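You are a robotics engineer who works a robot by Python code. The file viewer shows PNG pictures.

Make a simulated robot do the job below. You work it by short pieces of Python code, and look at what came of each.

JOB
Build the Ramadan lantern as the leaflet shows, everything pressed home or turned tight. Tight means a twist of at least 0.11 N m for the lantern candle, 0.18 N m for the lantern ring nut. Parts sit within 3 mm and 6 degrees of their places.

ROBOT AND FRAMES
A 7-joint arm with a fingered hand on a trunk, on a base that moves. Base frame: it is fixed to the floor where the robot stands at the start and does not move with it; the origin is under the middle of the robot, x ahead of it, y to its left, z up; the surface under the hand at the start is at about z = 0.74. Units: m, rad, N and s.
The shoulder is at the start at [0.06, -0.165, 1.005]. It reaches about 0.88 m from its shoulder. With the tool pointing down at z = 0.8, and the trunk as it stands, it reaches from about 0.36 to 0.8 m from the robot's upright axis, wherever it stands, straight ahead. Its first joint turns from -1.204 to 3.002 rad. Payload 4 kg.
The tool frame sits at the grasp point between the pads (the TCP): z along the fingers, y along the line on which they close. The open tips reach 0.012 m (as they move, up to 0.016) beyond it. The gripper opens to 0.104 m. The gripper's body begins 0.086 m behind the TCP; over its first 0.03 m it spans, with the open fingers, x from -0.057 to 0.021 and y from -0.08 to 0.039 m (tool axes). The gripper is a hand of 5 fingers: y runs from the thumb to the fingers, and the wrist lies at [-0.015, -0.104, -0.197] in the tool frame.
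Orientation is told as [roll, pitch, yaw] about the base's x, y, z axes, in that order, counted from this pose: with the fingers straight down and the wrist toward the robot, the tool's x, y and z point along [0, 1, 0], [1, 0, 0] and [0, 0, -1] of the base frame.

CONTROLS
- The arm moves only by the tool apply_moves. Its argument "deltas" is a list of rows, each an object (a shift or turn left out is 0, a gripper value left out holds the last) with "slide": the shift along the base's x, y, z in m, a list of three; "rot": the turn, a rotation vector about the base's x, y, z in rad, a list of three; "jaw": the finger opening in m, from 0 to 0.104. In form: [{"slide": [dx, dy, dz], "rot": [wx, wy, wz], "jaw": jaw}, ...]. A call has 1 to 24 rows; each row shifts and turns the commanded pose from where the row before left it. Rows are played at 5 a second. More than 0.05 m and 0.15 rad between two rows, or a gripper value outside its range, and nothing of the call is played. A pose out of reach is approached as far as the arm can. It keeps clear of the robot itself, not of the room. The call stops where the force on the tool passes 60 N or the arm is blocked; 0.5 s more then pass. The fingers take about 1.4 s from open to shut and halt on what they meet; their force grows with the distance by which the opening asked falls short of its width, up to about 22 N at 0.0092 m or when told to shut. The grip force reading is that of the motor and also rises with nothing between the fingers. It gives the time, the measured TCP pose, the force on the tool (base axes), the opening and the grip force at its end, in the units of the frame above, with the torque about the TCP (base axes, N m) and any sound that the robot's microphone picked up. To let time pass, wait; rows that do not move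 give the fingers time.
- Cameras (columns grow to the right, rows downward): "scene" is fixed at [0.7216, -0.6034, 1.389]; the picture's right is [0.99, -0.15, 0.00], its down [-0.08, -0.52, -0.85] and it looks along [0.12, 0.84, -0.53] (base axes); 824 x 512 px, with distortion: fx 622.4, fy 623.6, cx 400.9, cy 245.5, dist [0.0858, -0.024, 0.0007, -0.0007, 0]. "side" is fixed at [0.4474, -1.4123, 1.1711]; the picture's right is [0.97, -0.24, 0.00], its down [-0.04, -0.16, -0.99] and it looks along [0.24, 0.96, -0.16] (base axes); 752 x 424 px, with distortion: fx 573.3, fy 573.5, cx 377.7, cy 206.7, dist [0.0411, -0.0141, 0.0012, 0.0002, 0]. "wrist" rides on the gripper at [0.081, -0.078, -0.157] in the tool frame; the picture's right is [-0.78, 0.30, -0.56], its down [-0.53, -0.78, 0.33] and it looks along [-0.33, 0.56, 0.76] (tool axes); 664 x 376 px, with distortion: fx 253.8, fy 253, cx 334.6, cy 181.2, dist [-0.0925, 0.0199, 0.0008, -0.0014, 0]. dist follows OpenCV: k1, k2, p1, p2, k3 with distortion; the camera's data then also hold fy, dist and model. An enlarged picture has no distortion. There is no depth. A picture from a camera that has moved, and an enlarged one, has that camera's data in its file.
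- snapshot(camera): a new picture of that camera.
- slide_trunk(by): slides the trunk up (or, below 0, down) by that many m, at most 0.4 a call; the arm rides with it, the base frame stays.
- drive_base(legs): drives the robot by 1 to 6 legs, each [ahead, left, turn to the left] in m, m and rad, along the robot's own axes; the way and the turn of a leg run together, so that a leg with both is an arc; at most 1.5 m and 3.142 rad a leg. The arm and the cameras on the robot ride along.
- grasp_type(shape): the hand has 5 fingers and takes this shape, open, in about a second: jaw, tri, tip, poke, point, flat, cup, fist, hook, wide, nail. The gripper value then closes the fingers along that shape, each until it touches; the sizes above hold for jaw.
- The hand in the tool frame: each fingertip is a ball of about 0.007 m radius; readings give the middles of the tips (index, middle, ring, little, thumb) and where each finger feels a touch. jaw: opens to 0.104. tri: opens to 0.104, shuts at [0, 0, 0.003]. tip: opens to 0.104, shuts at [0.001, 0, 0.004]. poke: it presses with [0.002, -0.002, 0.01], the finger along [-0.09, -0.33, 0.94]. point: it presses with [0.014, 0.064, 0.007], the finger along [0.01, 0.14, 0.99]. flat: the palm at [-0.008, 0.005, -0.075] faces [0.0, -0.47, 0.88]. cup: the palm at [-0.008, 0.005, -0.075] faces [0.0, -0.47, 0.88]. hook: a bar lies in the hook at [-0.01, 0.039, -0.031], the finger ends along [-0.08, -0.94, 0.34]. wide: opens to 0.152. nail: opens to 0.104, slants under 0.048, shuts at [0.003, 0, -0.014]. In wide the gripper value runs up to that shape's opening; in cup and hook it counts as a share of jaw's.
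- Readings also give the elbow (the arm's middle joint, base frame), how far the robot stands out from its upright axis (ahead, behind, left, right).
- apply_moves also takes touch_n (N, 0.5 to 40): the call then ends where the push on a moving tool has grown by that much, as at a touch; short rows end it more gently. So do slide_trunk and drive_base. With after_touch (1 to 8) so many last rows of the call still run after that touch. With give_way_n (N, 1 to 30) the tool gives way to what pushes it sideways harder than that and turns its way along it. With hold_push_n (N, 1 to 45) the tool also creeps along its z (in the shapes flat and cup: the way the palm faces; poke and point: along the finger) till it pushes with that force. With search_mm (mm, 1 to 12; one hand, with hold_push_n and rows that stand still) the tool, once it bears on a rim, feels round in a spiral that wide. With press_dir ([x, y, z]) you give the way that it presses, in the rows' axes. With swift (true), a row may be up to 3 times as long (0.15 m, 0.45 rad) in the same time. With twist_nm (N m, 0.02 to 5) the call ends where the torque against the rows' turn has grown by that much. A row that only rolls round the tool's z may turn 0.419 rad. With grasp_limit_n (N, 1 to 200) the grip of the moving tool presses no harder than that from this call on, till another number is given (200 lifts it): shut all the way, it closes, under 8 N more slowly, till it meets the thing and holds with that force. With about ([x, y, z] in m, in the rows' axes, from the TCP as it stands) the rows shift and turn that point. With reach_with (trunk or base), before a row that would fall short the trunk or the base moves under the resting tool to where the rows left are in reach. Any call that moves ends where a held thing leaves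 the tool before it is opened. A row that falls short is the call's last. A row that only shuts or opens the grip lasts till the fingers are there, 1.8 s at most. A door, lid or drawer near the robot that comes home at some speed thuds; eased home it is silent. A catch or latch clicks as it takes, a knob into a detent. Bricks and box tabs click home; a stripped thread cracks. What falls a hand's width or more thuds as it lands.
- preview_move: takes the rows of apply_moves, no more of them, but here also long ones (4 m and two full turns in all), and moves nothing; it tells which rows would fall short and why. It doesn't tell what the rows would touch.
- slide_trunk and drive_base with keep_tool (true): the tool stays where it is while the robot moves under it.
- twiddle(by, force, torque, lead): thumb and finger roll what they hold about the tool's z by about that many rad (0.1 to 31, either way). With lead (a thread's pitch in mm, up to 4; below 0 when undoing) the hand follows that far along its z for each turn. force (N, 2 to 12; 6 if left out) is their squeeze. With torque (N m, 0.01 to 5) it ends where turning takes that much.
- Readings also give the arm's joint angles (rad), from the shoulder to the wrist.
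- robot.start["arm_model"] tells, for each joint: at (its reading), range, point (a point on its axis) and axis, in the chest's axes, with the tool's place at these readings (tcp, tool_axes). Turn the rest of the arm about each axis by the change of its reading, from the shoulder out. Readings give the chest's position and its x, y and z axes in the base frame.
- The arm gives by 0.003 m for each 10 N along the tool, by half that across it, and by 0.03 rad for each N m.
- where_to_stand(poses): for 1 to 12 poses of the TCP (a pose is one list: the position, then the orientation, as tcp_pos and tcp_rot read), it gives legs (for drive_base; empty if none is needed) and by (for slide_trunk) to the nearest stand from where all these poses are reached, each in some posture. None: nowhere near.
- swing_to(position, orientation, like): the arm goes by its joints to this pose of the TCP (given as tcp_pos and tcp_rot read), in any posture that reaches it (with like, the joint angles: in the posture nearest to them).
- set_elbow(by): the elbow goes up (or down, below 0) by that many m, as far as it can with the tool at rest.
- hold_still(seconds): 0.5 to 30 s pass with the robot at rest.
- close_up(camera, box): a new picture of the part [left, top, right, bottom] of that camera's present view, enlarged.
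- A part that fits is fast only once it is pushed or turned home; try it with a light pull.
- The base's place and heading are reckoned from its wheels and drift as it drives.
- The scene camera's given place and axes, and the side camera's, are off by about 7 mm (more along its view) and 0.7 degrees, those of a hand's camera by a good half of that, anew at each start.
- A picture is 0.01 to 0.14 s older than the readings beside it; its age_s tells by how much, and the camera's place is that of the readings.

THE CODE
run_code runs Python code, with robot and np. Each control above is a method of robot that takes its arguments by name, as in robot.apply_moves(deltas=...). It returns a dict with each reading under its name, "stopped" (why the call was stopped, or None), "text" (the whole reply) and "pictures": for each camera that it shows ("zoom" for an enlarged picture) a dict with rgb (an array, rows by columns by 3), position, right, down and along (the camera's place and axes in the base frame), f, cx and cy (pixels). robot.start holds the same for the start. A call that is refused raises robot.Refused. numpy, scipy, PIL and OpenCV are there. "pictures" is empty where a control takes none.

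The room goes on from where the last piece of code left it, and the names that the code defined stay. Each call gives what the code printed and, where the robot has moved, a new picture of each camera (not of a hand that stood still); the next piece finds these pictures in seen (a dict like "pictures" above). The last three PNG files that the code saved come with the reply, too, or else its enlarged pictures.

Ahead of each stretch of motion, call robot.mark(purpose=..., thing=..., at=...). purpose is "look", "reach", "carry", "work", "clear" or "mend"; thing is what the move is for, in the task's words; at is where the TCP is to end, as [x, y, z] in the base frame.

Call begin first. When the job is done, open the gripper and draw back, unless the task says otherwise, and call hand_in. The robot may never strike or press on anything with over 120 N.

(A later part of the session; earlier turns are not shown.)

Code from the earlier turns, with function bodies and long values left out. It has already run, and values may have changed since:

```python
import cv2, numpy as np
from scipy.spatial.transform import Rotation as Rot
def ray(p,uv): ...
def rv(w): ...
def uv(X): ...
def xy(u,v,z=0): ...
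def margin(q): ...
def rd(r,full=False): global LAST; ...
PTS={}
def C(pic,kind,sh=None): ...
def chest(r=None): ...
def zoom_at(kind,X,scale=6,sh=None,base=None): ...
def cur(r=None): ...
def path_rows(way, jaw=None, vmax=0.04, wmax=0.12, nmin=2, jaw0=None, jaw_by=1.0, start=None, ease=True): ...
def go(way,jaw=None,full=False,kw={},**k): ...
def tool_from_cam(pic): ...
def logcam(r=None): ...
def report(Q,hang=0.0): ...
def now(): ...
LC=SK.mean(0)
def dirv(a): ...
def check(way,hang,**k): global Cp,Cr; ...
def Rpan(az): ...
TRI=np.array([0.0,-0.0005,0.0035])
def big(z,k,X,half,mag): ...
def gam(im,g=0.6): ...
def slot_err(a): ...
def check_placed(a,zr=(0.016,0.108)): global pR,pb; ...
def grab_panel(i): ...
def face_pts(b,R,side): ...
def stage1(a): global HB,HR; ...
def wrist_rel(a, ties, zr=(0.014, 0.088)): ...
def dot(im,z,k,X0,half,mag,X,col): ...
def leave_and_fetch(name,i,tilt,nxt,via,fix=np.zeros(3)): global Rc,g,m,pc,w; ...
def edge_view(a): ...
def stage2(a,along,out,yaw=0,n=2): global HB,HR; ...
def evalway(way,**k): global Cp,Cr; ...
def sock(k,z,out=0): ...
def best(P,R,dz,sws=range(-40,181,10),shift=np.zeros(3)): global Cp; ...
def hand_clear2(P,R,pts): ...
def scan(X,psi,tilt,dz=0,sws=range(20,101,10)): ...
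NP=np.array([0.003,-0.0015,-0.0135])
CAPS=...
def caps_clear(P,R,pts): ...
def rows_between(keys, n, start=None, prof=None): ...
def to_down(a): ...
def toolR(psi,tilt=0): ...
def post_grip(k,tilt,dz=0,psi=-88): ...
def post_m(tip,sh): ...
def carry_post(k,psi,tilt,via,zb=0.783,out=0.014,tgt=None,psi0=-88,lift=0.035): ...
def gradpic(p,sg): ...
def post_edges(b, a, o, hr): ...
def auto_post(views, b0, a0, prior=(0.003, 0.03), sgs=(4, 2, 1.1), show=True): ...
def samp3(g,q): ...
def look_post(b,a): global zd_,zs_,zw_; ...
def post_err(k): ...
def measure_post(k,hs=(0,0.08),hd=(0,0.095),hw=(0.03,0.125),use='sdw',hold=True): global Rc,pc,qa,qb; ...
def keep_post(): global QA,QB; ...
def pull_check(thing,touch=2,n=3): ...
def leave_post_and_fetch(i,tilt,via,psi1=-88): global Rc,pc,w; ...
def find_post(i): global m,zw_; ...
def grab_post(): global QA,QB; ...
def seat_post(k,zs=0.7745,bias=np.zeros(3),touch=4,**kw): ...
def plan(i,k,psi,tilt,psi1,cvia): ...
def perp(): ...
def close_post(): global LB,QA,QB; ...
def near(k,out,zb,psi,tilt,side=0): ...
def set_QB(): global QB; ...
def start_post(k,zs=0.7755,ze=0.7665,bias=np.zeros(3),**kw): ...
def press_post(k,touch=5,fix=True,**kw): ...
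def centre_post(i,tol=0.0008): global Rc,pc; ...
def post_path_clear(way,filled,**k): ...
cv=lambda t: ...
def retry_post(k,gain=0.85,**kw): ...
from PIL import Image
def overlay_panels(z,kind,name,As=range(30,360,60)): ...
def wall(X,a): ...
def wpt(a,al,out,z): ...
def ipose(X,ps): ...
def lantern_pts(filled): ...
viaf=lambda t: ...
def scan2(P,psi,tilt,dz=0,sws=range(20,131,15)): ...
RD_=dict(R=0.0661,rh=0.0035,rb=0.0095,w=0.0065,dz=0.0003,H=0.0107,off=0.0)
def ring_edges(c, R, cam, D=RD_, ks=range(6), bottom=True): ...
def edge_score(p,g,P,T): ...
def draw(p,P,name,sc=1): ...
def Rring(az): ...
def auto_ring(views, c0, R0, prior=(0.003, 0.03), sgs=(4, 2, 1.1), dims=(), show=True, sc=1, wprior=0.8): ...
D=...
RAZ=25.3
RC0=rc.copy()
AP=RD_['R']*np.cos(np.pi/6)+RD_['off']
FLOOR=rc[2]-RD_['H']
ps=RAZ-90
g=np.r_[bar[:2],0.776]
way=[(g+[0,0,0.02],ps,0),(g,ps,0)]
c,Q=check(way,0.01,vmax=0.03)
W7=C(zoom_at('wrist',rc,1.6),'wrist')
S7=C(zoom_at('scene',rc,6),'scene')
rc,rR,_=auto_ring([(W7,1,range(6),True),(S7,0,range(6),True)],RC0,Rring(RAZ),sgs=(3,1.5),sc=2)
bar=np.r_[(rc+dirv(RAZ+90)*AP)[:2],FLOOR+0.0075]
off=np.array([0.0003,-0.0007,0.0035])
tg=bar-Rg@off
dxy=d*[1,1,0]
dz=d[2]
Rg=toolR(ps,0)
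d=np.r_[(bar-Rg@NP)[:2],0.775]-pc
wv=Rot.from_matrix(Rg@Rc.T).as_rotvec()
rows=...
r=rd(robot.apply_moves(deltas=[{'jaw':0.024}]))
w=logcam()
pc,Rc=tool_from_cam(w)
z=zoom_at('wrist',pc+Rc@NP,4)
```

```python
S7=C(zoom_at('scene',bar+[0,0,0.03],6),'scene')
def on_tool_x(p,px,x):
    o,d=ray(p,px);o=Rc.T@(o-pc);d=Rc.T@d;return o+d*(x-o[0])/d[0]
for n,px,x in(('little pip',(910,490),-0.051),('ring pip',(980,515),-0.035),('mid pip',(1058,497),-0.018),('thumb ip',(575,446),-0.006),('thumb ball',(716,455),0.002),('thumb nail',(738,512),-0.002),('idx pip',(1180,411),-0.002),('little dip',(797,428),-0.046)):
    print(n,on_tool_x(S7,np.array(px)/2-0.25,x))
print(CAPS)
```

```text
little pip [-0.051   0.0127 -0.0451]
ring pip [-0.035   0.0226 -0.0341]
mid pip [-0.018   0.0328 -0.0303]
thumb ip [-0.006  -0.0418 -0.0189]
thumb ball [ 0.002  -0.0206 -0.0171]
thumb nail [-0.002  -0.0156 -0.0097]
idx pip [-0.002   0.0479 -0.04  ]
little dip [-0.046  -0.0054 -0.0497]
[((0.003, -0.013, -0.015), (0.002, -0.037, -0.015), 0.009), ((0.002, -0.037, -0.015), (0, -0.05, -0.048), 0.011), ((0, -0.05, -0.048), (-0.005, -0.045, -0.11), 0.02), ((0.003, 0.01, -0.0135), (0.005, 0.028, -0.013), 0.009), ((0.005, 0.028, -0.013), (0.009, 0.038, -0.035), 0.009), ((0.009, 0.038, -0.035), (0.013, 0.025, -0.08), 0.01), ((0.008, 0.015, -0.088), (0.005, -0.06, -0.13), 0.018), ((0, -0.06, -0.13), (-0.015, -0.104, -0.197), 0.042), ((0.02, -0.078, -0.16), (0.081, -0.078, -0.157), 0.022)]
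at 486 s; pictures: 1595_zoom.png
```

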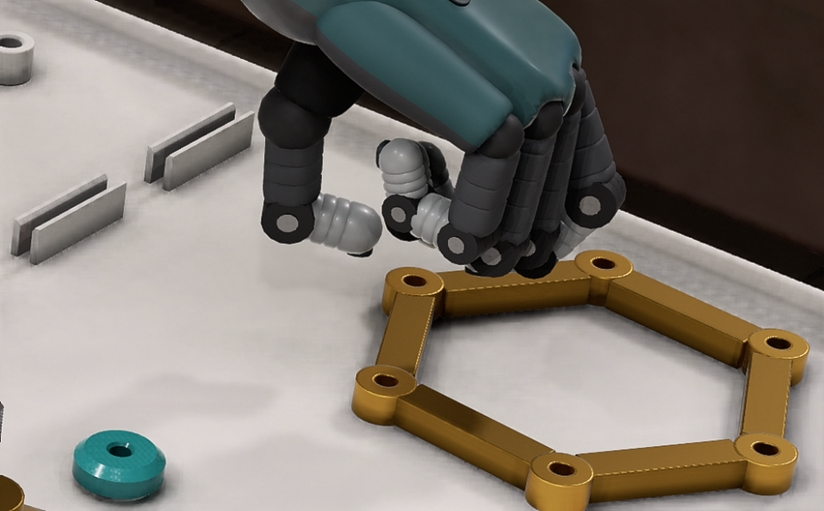

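```python
ROLL=-2;Rg=toolR(ps,0);off=np.array([0.0022,-0.0011,-0.0148]);tg=np.r_[bar[:2],FLOOR+0.008]-Rg@off
d=tg-pc;wv=Rot.from_matrix(Rg@Rc.T).as_rotvec();print(uv(d),np.degrees(wv));dxy=d*[1,1,0];dz=d[2]
robot.mark(purpose='reach',thing='top ring',at=tg.tolist())
rows=[{'slide':(dxy*0.7+[0,0,-0.009]).tolist(),'rot':(wv*0.6).tolist()},{'slide':(dxy*0.3+[0,0,-0.011]).tolist(),'rot':(wv*0.4).tolist()},{'slide':[0,0,dz+0.02+0.004]}]+[{'slide':[0,0,-0.0012]}]*6
r=rd(robot.apply_moves(deltas=rows,touch_n=2));w=logcam();pc,Rc=tool_from_cam(w);print(r['fingertips'],r.get('touch'))
print([uv(pc+Rc@np.array(r['fingertips'][i])-np.r_[bar[:2],FLOOR]) for i in(0,4)],Rc.T@(np.r_[bar[:2],FLOOR+0.008]-pc))
z=zoom_at('scene',bar,6);Image.fromarray(z['rgb']).save('a.png');z=zoom_at('wrist',bar,4);Image.fromarray(z['rgb']).save('b.png')
```

```text
[ 0.0022  0.0003 -0.0363] [-0.567  -1.6846  0.3644]
t 489.5 uvz [ 1.1916 -0.3849  0.7374] rpy [0.005, -0.032, -0.53] F [0.2, -0.5, 1.1] T [0.02, 0.01, 0.02] gap 0.0243 0.0 stop: stopped in row 9: the force on the tool changed by as much as was asked; the commanded pose now lies on the row's line, as far along as the tool got
[[0.0027, 0.0187, -0.0143], [-0.0089, -0.0037, -0.0475], [-0.0252, -0.0065, -0.0547], [-0.0369, -0.008, -0.0612], [0.0029, -0.0197, -0.0148]] [None, None, None, None, [0.0008, -0.021, -0.0063]]
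[array([ 0.0105, -0.0213,  0.0074]), array([-0.0058,  0.0135,  0.0067])] [ 0.0023 -0.005  -0.0157]
at 490 s; pictures: scene, wrist, side, a.png, b.png
```

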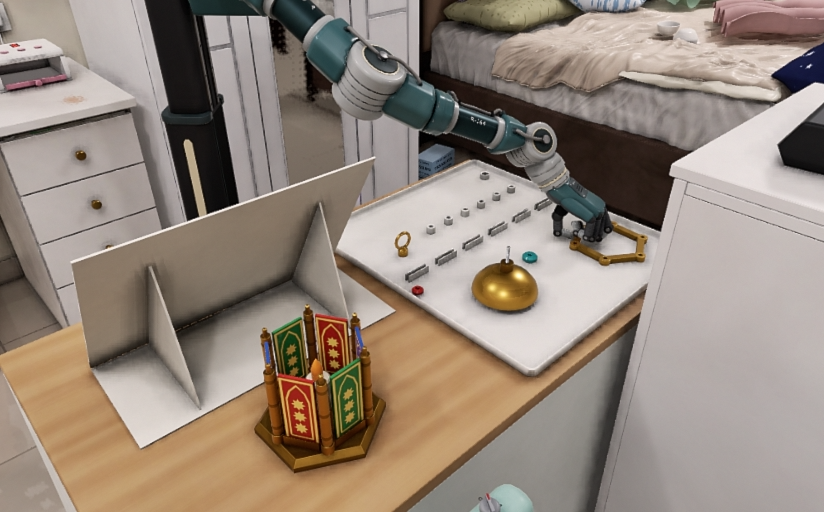

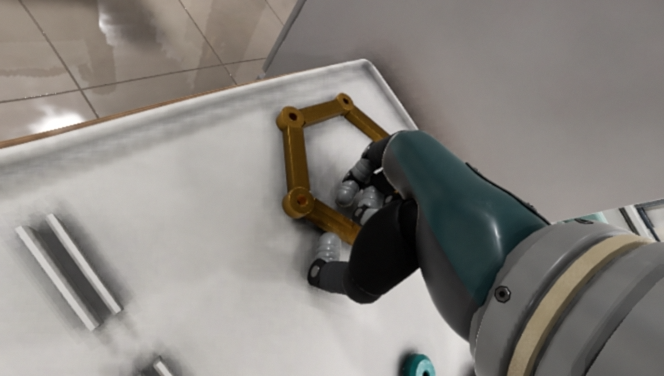

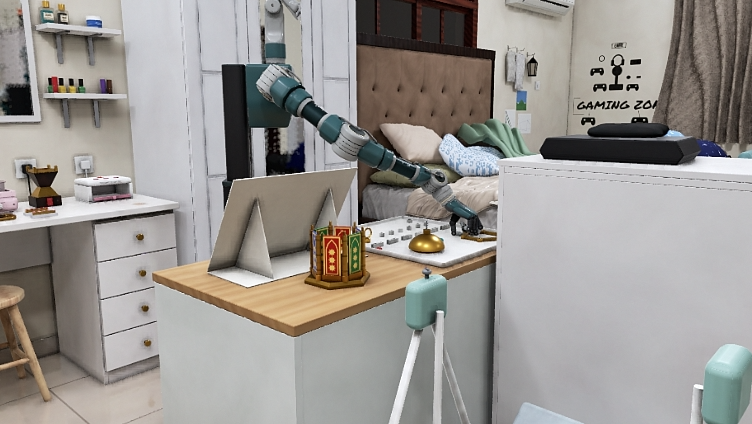

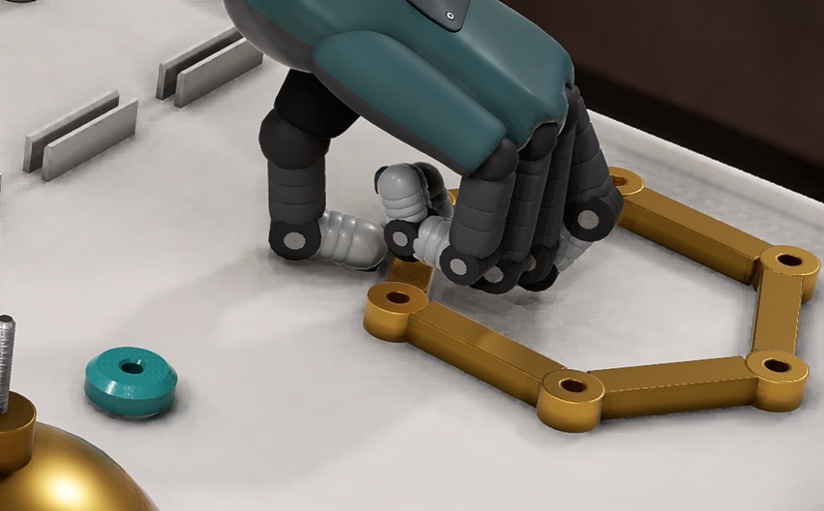

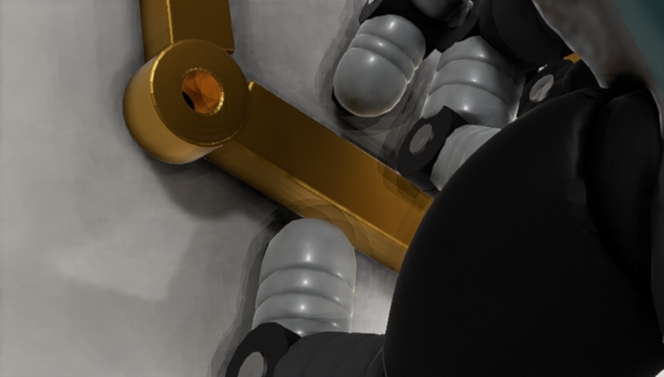

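```python
r=rd(robot.apply_moves(deltas=[{},{'jaw':0.0}],grasp_limit_n=14,hold_push_n=2.5));w=logcam();pc,Rc=tool_from_cam(w);print(r['fingertips'],r.get('touch'))
def ring_views(c,wk=range(6),sk=range(6),dk=None,ws=1.7,ss=5):
    v=[(C(zoom_at('wrist',c,ws),'wrist'),1,wk,True),(C(zoom_at('scene',c,ss),'scene'),0,sk,True)]
    if dk is not None: v.append((C(zoom_at('side',c,6),'side'),0,dk,True))
    return v
rc,rR,_=auto_ring(ring_views(rc,(0,1,5),(2,3,4,5)),rc+dirv(ps)*0.002,Rring(RAZ),sgs=(5,3,1.5),sc=2)
print('in tool',Rc.T@(rc-pc),Rc.T@(rc+rR@[0,AP,0]-pc))
```

```text
t 490.6 uvz [ 1.1916 -0.3848  0.7373] rpy [0.005, -0.032, -0.532] F [0.4, -0.6, 2.6] T [0.01, 0.02, -0.03] gap 0.0126 10.6 stop: None
[[0.0031, 0.0104, -0.0133], [-0.0089, -0.0037, -0.0475], [-0.0252, -0.0065, -0.0547], [-0.0369, -0.008, -0.0612], [0.0036, -0.0186, -0.0147]] [[0.0062, 0.0048, -0.0081], None, None, None, [0.0019, -0.018, -0.0083]]
centre [ 1.213  -0.4331  0.7581] az 25.34 normal lean uv deg [-0.05 -0.39] match [0.75, 0.77] wrist off [ 0.2 -1.4  0.3]
in tool [ 0.0008  0.0503 -0.0177] [ 0.0008 -0.0053 -0.0198]
at 491 s; pictures: scene, wrist, side, a.png, b.png
```

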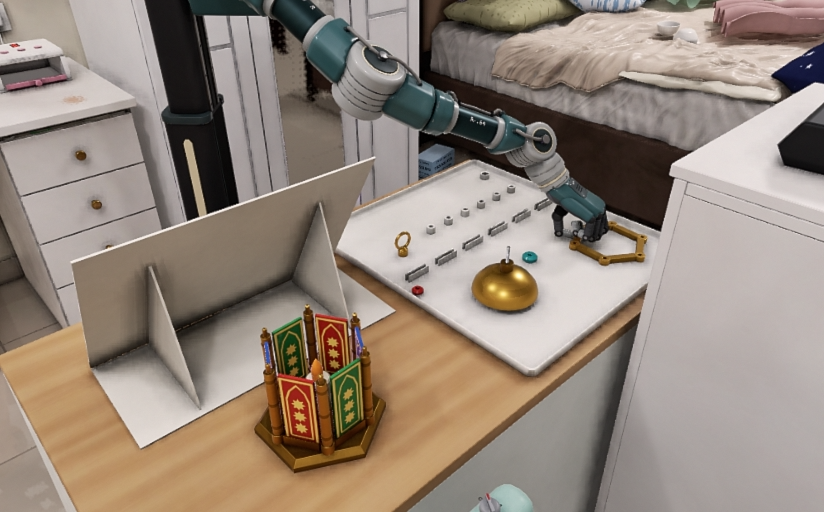

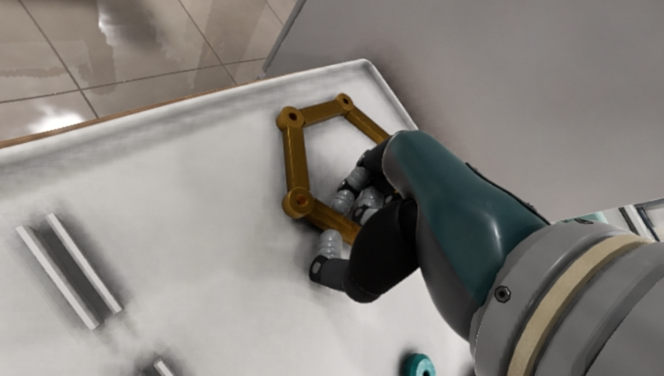

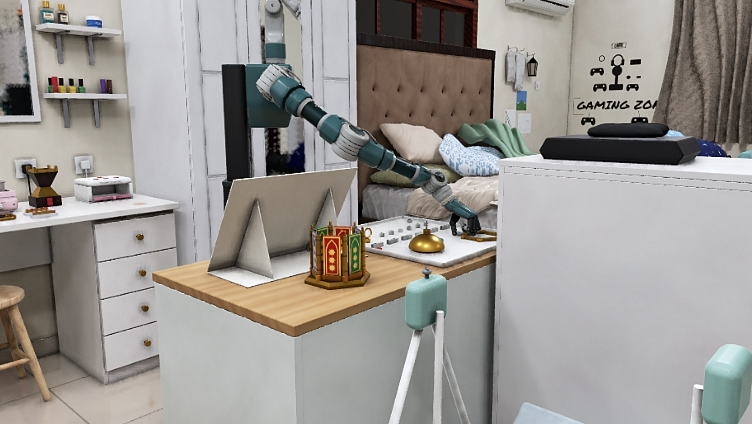

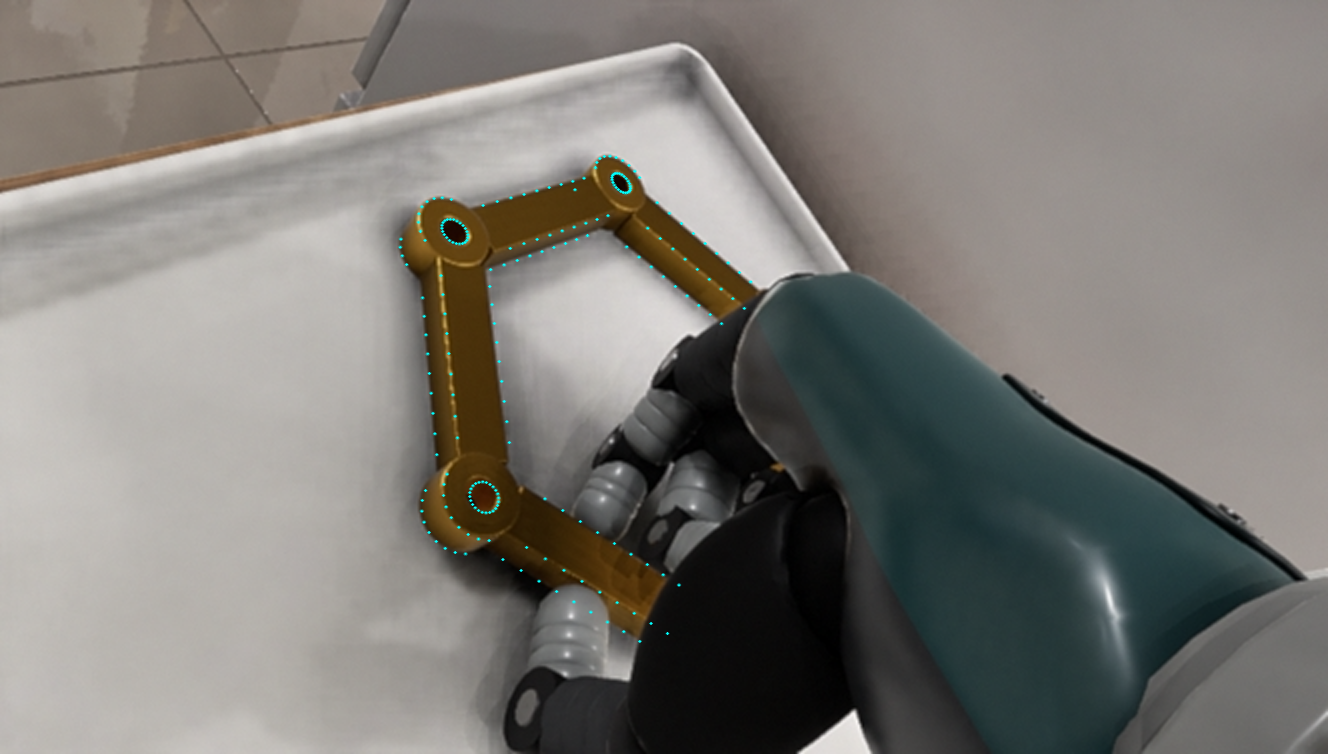

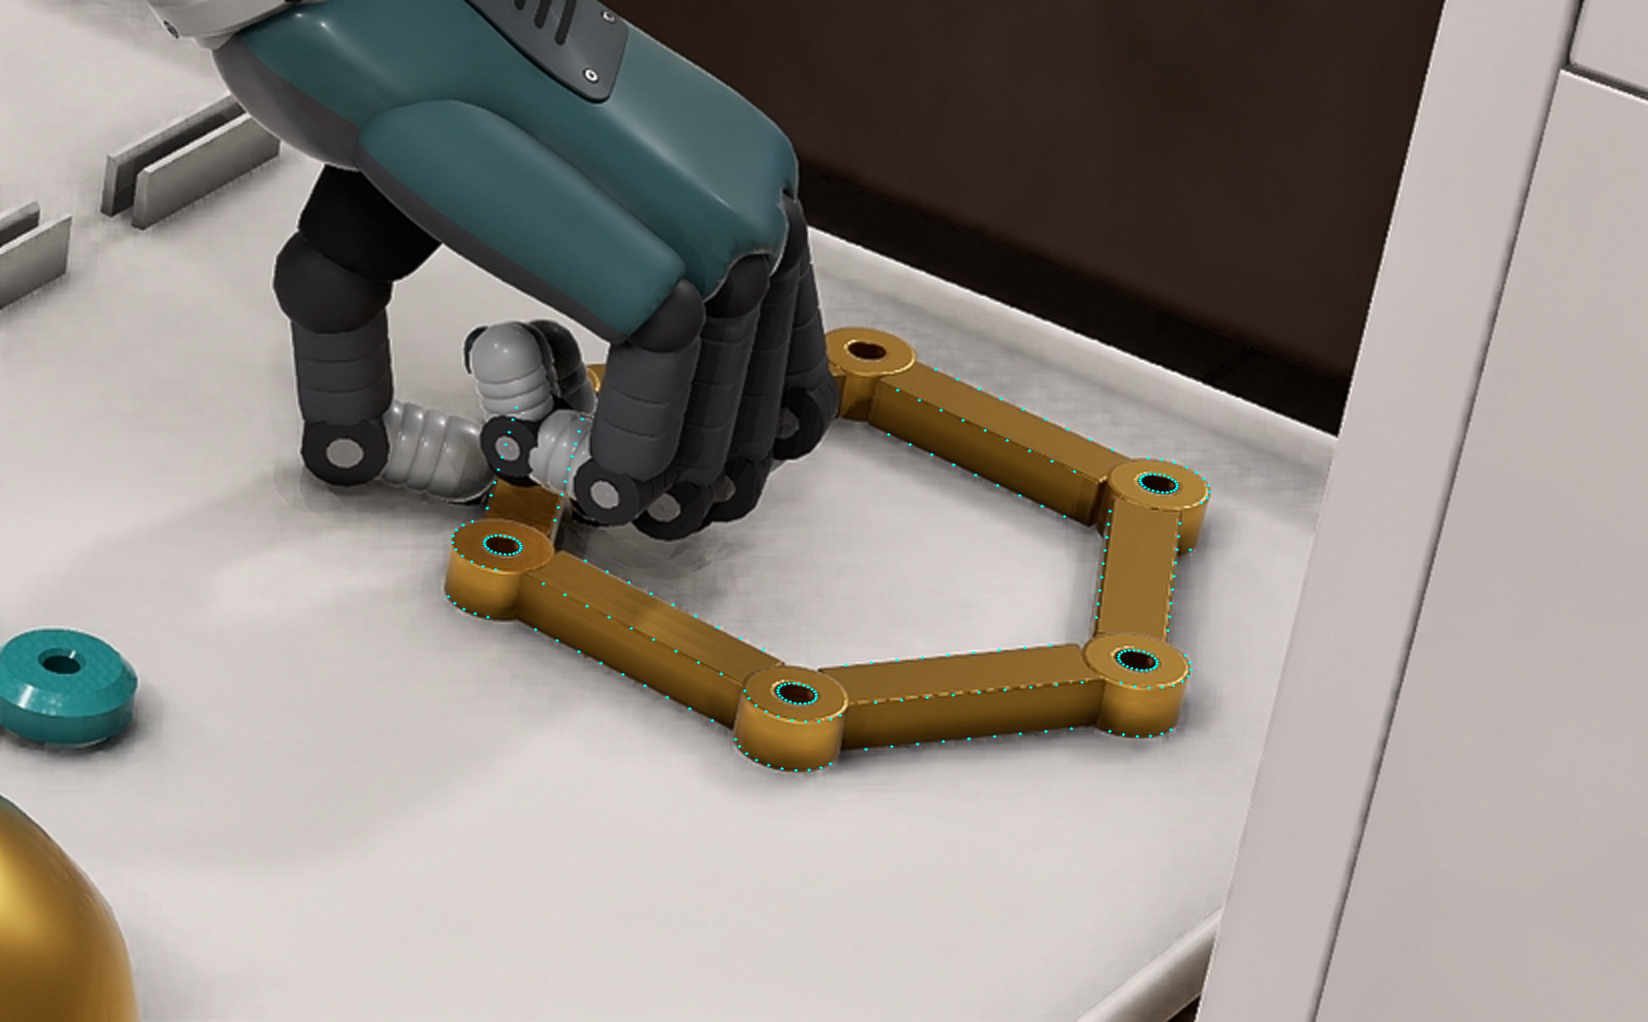

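```python
QC=Rc.T@(rc-pc);QR_=Rc.T@rR
robot.mark(purpose='carry',thing='top ring',at=(np.r_[LC[:2],0.8635]-dirv(-150)*0.052).tolist())
r=rd(robot.apply_moves(deltas=[{},{'slide':[0,0,0.001]},{'slide':[0,0,0.003]},{'slide':[0,0,0.006]},{'slide':[0,0,0.008]}]));w=logcam();pc,Rc=tool_from_cam(w);print(r['fingertips'],r.get('touch'))
v=ring_views(pc+Rc@QC,(0,1,5),(2,3,4,5))
for n,x in zip('ab',v): Image.fromarray(x[0]['rgb']).save(n+'.png')
```

```text
t 492.1 uvz [ 1.1893 -0.3841  0.7572] rpy [0.005, -0.032, -0.53] F [-0.3, 0.2, -1.1] T [0.05, 0.06, 0.02] gap 0.007 14.2 stop: None
[[0.0031, 0.0104, -0.0133], [-0.0093, -0.0027, -0.0583], [-0.026, -0.006, -0.065], [-0.0374, -0.0053, -0.0699], [0.002, -0.0145, -0.0151]] [[0.0016, 0.0048, -0.0101], None, None, None, [-0.0002, -0.0083, -0.0092]]
at 492 s; pictures: scene, wrist, side, a.png, b.png
```

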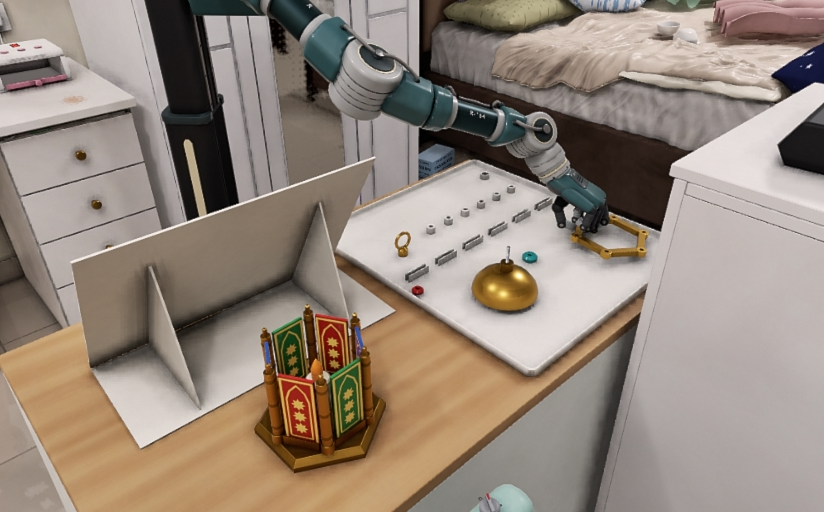

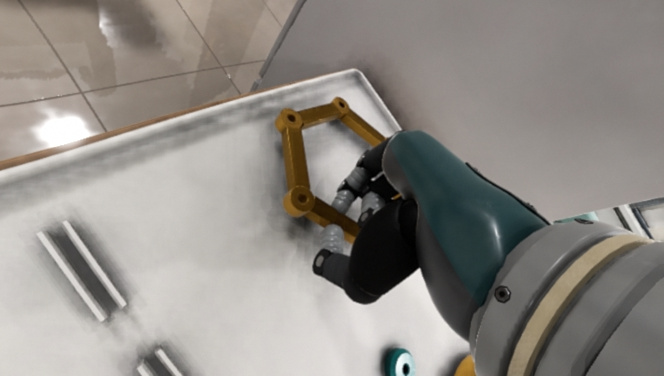

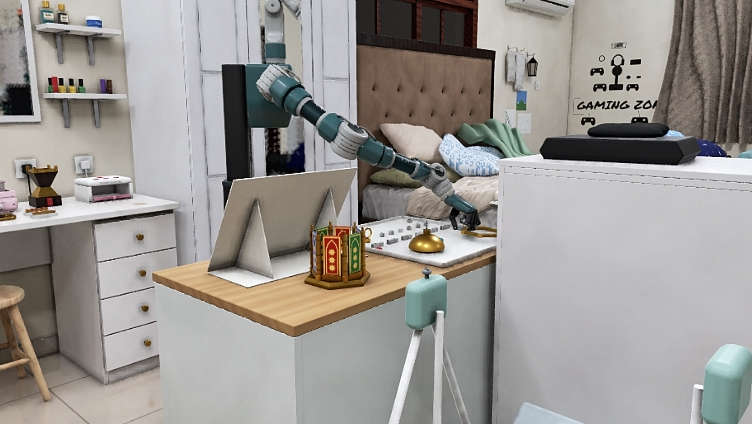

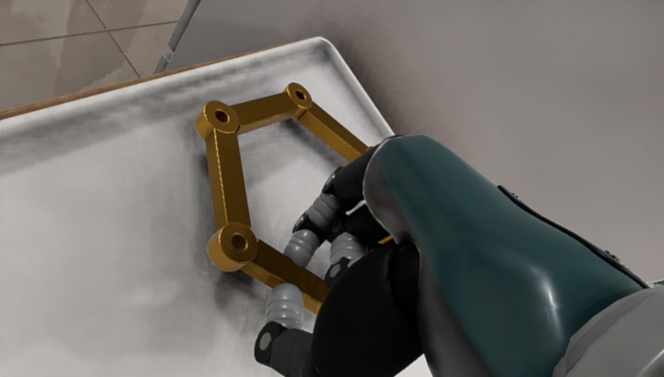

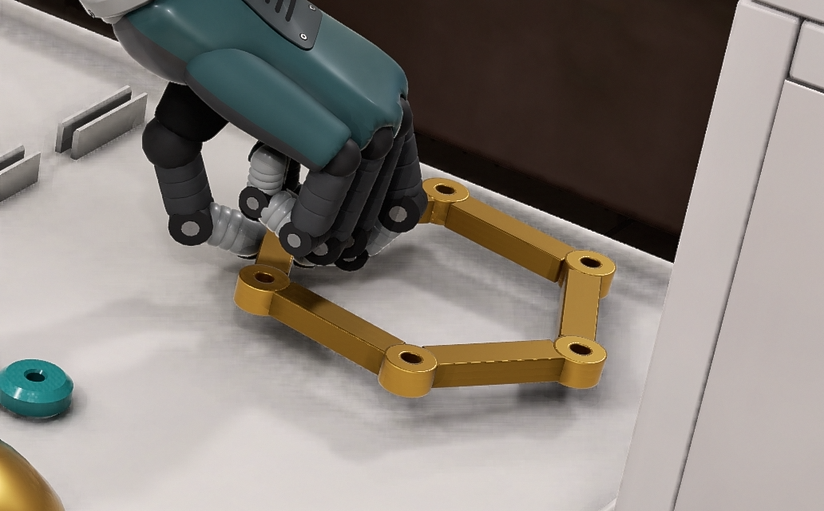

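```python
def ring_tool():
    n=Rc.T@rR[:,2];print('   centre in tool',Rc.T@(rc-pc),'droop %.2f pitch %.2f'%(np.degrees(np.arcsin(n[1])),np.degrees(np.arcsin(n[0]))),'yaw %.2f'%np.degrees(np.arcsin((Rc.T@rR)[1,0])),'bar',Rc.T@(rc+rR@[0,AP,0]-pc))
Rd=rv(Rc[:,0]*np.radians(3))@Rc@QR_;b_=pc+Rc@np.array([0.001,-0.002,-0.0175]);c0=b_-Rd@[0,AP,0]
rc,rR,_=auto_ring(v,c0,Rd,prior=(0.004,0.06),sgs=(6,3,1.5),sc=2);ring_tool()
import time;time.sleep(2)
pc,Rc=now();rc,rR,_=auto_ring(ring_views(rc,(0,1,5),(2,3,4,5)),rc,rR,sgs=(3,1.5),sc=2);ring_tool()
```

```text
centre [ 1.2134 -0.4336  0.7722] az 25.37 normal lean uv deg [ 1.68 -3.11] match [0.76, 0.76] wrist off [-0.3 -0.5 -0.5]
   centre in tool [ 0.0009  0.0542 -0.0139] droop 5.30 pitch 0.33 yaw -0.03 bar [ 0.0009 -0.0013 -0.019 ]
centre [ 1.2133 -0.4336  0.7722] az 25.39 normal lean uv deg [ 1.7  -3.09] match [0.76, 0.77] wrist off [-0.2 -0.5 -0.4]
   centre in tool [ 0.0008  0.0541 -0.0138] droop 5.29 pitch 0.36 yaw -0.05 bar [ 0.0008 -0.0013 -0.019 ]
at 492 s; pictures: a.png, b.png
```

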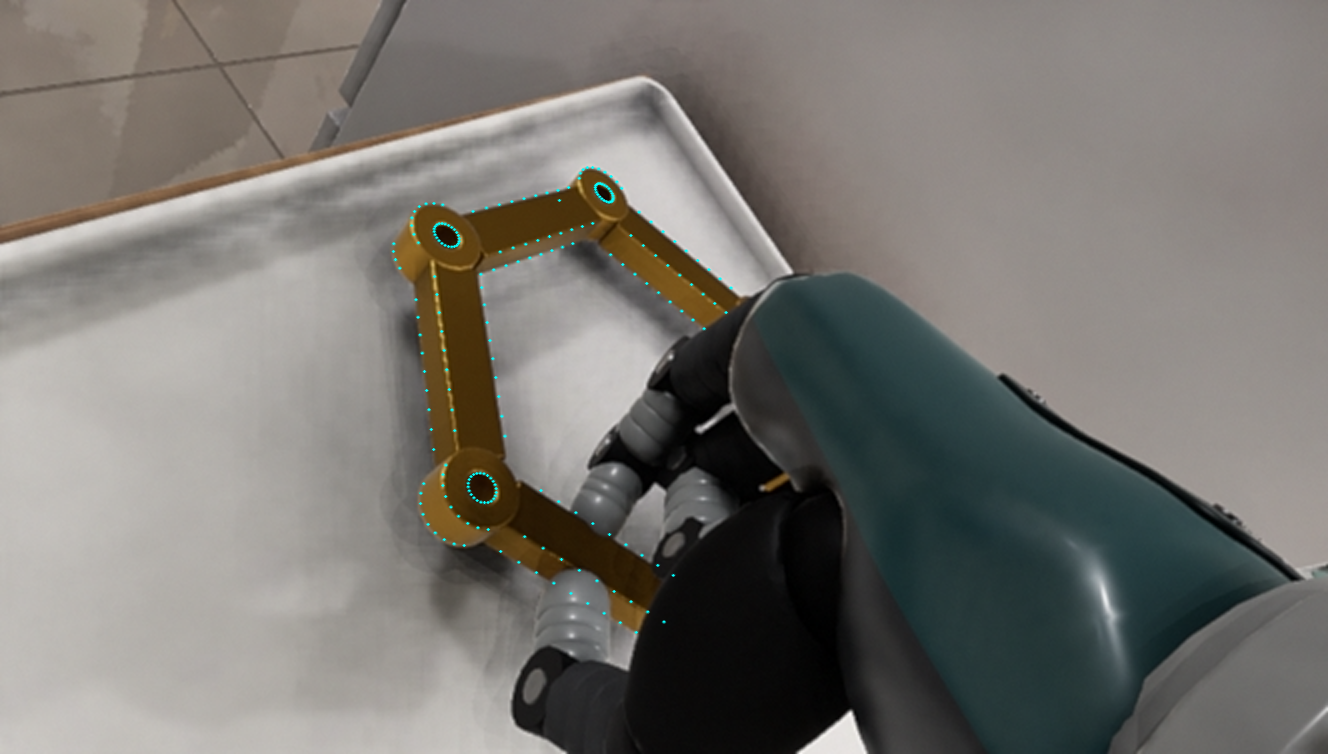

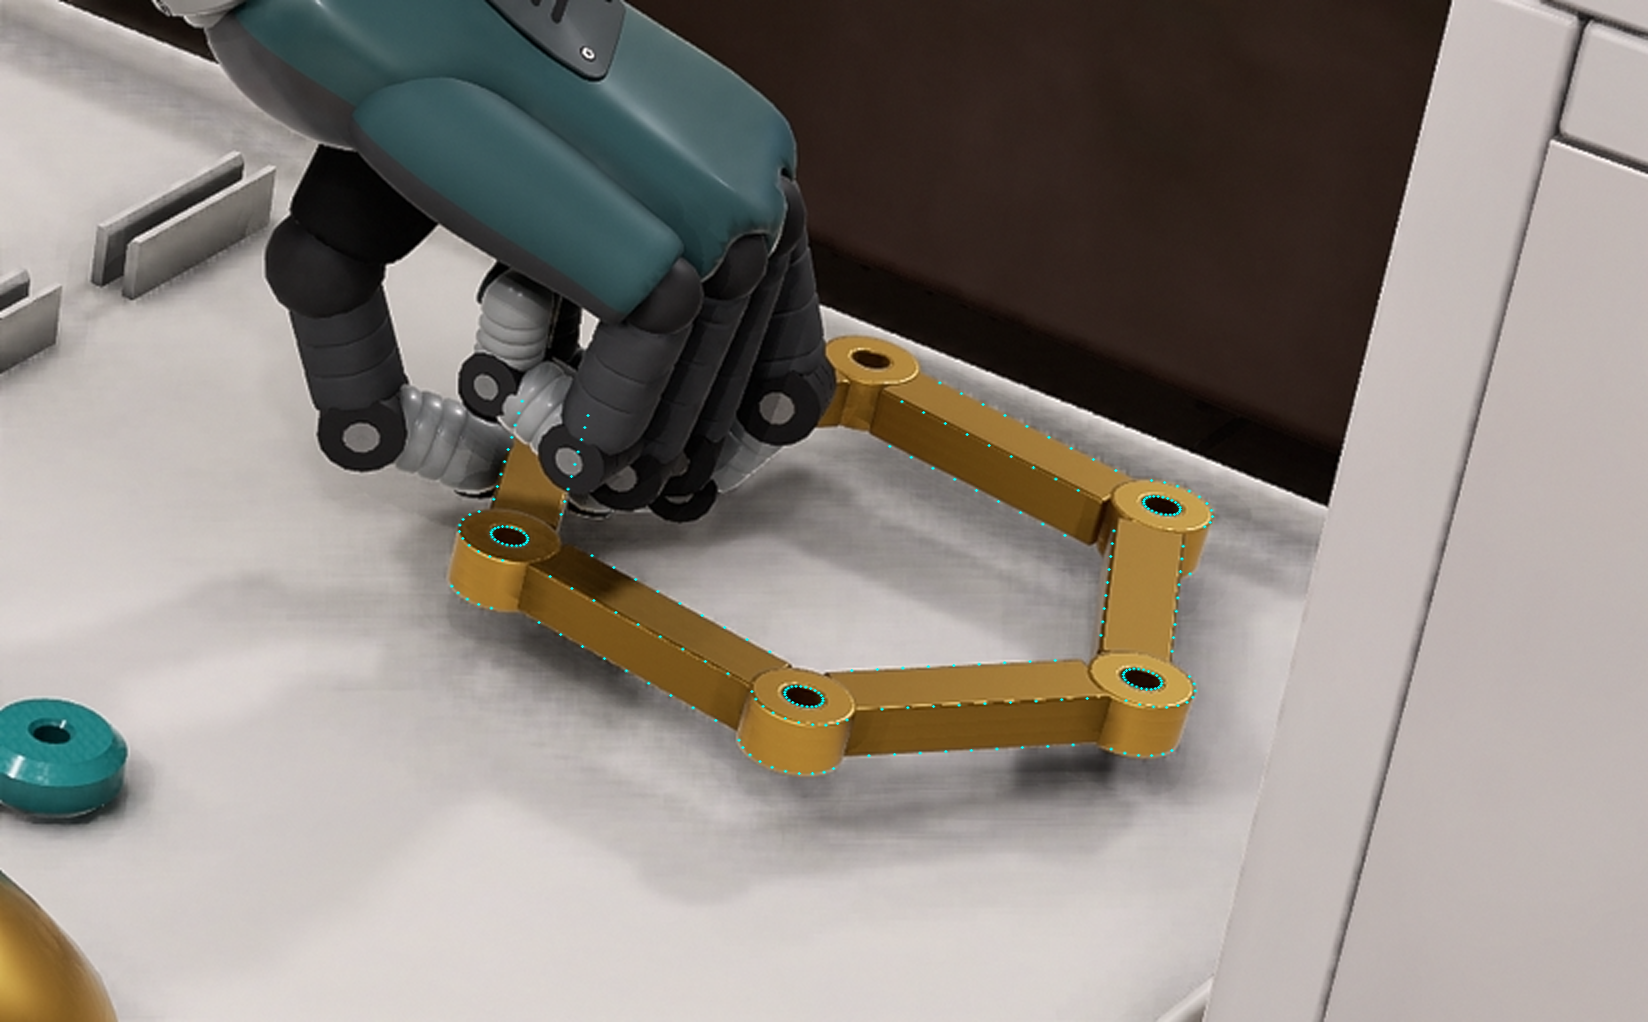

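```python
QC=Rc.T@(rc-pc);QR_=Rc.T@rR;Cp0,Cr=chest();Cp=Cp0.copy();ROLL=-5.3
ZR=0.8705+RD_['H']   # ring top when seated
def ring_tcp(ps,ztop,off=np.zeros(3)): return np.r_[LC[:2],ztop]+off-toolR(ps,0)@QC
for ps_ in(-150,-210):
    for dz in(0.05,0,-0.04,-0.06): print('place',ps_,dz,scan2(ring_tcp(ps_,ZR),ps_,0,dz))
p,R=cur()
tg=ring_tcp(-210,ZR+0.03+0.05)
way=[(p+[0,0,0.03],-64.7,0),(xy(1.13,-0.36,0.87),-76,0),(xy(0.98,-0.345,0.915),-110,0),(xy(0.80,-0.39,0.94),-165,0),(tg,-210,0)]
c,Q=check(way,0.01,vmax=0.035,wmax=0.1);report(Q[::2])
rows,poses=path_rows(way,vmax=0.035,wmax=0.1)
for P,R in poses[::2]: print(uv(P+R@QC).round(3))
```

```text
place -150 0.05 d0.514 20:7(0.1) 35:7(0.1) 50:7(0.7) 65:7(0.5) 80:7(0.5) 95:7(0.6) 110:7(0.6) 125:7(0.6)
place -150 0 d0.490 20:7(0.4) 35:7(0.6) 50:7(0.7) 65:7(0.1) 80:7(0.3) 95:7(0.5) 110:7(0.5) 125:7(0.4)
place -150 -0.04 d0.474 20:7(0.5) 35:7(0.1) 35:7(0.6) 50:7(0.8) 65:7(0.6) 80:7(0.2) 95:7(0.4) 110:7(0.4) 125:2(0.4) 125:2(0.1)
place -150 -0.06 d0.468 20:7(0.1) 20:7(0.5) 35:7(0.6) 50:7(0.8) 65:7(0.7) 80:7(0.3) 95:7(0.3) 95:7(0.1) 110:7(0.4) 110:7(0.1) 125:-1(0.3) 125:-1(0.1)
place -210 0.05 d0.664 
place -210 0 d0.646 35:100(0.2) 50:93(0.4) 65:84(0.4) 80:74(0.3) 95:63(0.2) 110:52(0.2) 125:42(0.2)
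place -210 -0.04 d0.634 50:91(0.4) 65:79(0.3) 80:65(0.2) 95:50(0.2) 110:34(0.1) 125:20(0.1)
place -210 -0.06 d0.629 50:89(0.3) 65:76(0.3) 80:60(0.2) 95:43(0.1)
rows 29 min clear 0.068 at row 2 min margin 0.06 err 0.0000 max dq 0.16 end sw 94 [ 0.79  1.25 -0.82  0.79  0.88 -1.93  2.3 ]
[ 1.189 -0.384  0.775] low 0.775 psi  -65 lean  2 sw 103 el [ 0.86 -0.15  1.08] el 0.080 [ 0.91  0.58 -1.21  0.95  0.52 -0.78  1.04]
[ 1.167 -0.374  0.837] low 0.837 psi  -69 lean  2 sw 103 el [ 0.82 -0.17  1.1 ] el 0.068 [ 0.92  0.73 -1.18  1.25  0.51 -1.    1.15]
[ 1.116 -0.356  0.877] low 0.877 psi  -79 lean  3 sw 102 el [ 0.77 -0.17  1.12] el 0.074 [ 0.9   0.87 -1.14  1.52  0.48 -1.24  1.35]
[ 1.063 -0.347  0.897] low 0.897 psi  -90 lean  3 sw 100 el [ 0.74 -0.17  1.13] el 0.082 [ 0.86  0.97 -1.11  1.67  0.47 -1.42  1.52]
[ 1.014 -0.344  0.908] low 0.908 psi -101 lean  4 sw  98 el [ 0.71 -0.17  1.14] el 0.092 [ 0.83  1.05 -1.08  1.76  0.5  -1.55  1.67]
[ 0.97  -0.346  0.917] low 0.917 psi -113 lean  4 sw  97 el [ 0.7  -0.16  1.15] fore 0.099 [ 0.8   1.11 -1.05  1.79  0.53 -1.66  1.81]
[ 0.932 -0.352  0.924] low 0.924 psi -124 lean  5 sw  96 el [ 0.68 -0.16  1.16] fore 0.100 [ 0.78  1.15 -1.02  1.77  0.58 -1.75  1.92]
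[ 0.896 -0.362  0.931] low 0.931 psi -135 lean  5 sw  96 el [ 0.68 -0.16  1.16] tool 0.080 [ 0.78  1.18 -0.99  1.72  0.63 -1.82  2.02]
[ 0.861 -0.373  0.936] low 0.936 psi -147 lean  5 sw  95 el [ 0.67 -0.16  1.17] tool 0.067 [ 0.77  1.2  -0.95  1.65  0.69 -1.88  2.1 ]
[ 0.824 -0.384  0.939] low 0.939 psi -158 lean  5 sw  95 el [ 0.67 -0.16  1.17] tool 0.063 [ 0.76  1.22 -0.92  1.55  0.74 -1.92  2.18]
[ 0.783 -0.393  0.94 ] low 0.940 psi -169 lean  6 sw  94 el [ 0.66 -0.16  1.18] tool 0.069 [ 0.75  1.24 -0.89  1.45  0.8  -1.94  2.25]
[ 0.738 -0.401  0.941] low 0.941 psi  179 lean  6 sw  93 el [ 0.65 -0.15  1.18] tool 0.080 [ 0.73  1.27 -0.86  1.32  0.85 -1.95  2.31]
[ 0.69  -0.409  0.942] low 0.942 psi  168 lean  6 sw  92 el [ 0.65 -0.15  1.19] tool 0.091 [ 0.73  1.29 -0.84  1.17  0.9  -1.95  2.34]
[ 0.639 -0.416  0.942] low 0.942 psi  157 lean  5 sw  93 el [ 0.65 -0.15  1.19] tool 0.103 [ 0.75  1.28 -0.83  0.96  0.91 -1.94  2.33]
[ 0.609 -0.419  0.942] low 0.942 psi  150 lean  5 sw  94 el [ 0.66 -0.16  1.18] tool 0.110 [ 0.79  1.25 -0.82  0.79  0.88 -1.93  2.3 ]
[ 1.213 -0.432  0.79 ]
[ 1.187 -0.424  0.853]
[ 1.128 -0.408  0.893]
[ 1.064 -0.4    0.913]
[ 1.004 -0.397  0.925]
[ 0.95  -0.395  0.934]
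[ 0.903 -0.397  0.942]
[ 0.86  -0.4    0.949]
[ 0.818 -0.403  0.954]
[ 0.776 -0.405  0.958]
[ 0.732 -0.404  0.959]
[ 0.685 -0.402  0.96 ]
[ 0.638 -0.399  0.961]
[ 0.59  -0.395  0.961]
[ 0.563 -0.394  0.961]
at 492 s; pictures: none, as the robot has not moved
```

```python
tg=ring_tcp(-210,ZR+0.024)
way=[(p+[0,0,0.025],-65.5,0),(xy(1.13,-0.36,0.845),-80,0),(xy(0.98,-0.345,0.888),-113,0),(xy(0.79,-0.39,0.90),-166,0),(xy(0.66,-0.413,0.897),-198,0),(tg,-210,0)]
c,Q=check(way,0.01,vmax=0.04,wmax=0.125)
rows,poses=path_rows(way,vmax=0.04,wmax=0.125)
rod=PTS['rod'];print(len(rows),[(round(float(np.linalg.norm((P+R@QC-rod)[:2])),3),round(float((P+R@QC)[2]),3)) for P,R in poses[3:12]])
assert c>0.03 and min(margin(q) for q in Q)>0.1 and len(rows)<=24
r=go(way,vmax=0.04,wmax=0.125);w=logcam();pc,Rc=tool_from_cam(w);print(r['fingertips'][0],r['fingertips'][4],r.get('touch'))
v=ring_views(pc+Rc@QC,(0,1,5),range(6),range(6),ss=4.5)
rc,rR,_=auto_ring(v,pc+Rc@QC,Rc@QR_,prior=(0.003,0.04),sgs=(5,3,1.5),sc=2);ring_tool()
```

```text
rows 23 min clear 0.065 at row 2 min margin 0.14 err 0.0000 max dq 0.18 end sw 95 [ 0.75  1.15 -0.81  0.64  0.84 -1.82  2.29]
23 [(0.173, 0.868), (0.134, 0.881), (0.094, 0.891), (0.055, 0.899), (0.018, 0.904), (0.015, 0.908), (0.047, 0.91), (0.076, 0.913), (0.105, 0.915)]
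t 497.9 uvz [ 0.6098 -0.4203  0.8855] rpy [-0.005, -0.097, -3.066] F [-0.2, -0.2, -1.1] T [-0.07, -0.03, -0.01] gap 0.0061 13.6 stop: None
   psi 150.1 sw 97 q [ 0.73   1.145 -0.773  0.656  0.822 -1.831  2.292] elbow [ 0.6835 -0.1551  1.1553] chest z 1.2615 leaflet fore 0.077
   miss mm [ 1.2 -0.9 -0.9]
[0.0031, 0.0104, -0.0133] [0.0022, -0.014, -0.0148] [[0.0008, 0.0048, -0.0099], None, None, None, [0.0, -0.008, -0.009]]
centre [ 0.5625 -0.3969  0.9036] az -119.50 normal lean uv deg [-0.54  0.33] match [0.79, 0.73, 0.68] wrist off [ 0.2  0.5 -0.1]
   centre in tool [ 0.0026  0.0535 -0.013 ] droop 6.15 pitch -0.33 yaw -0.47 bar [ 0.0022 -0.0018 -0.0189]
at 498 s; pictures: scene, wrist, side, a.png, b.png, c.png
```

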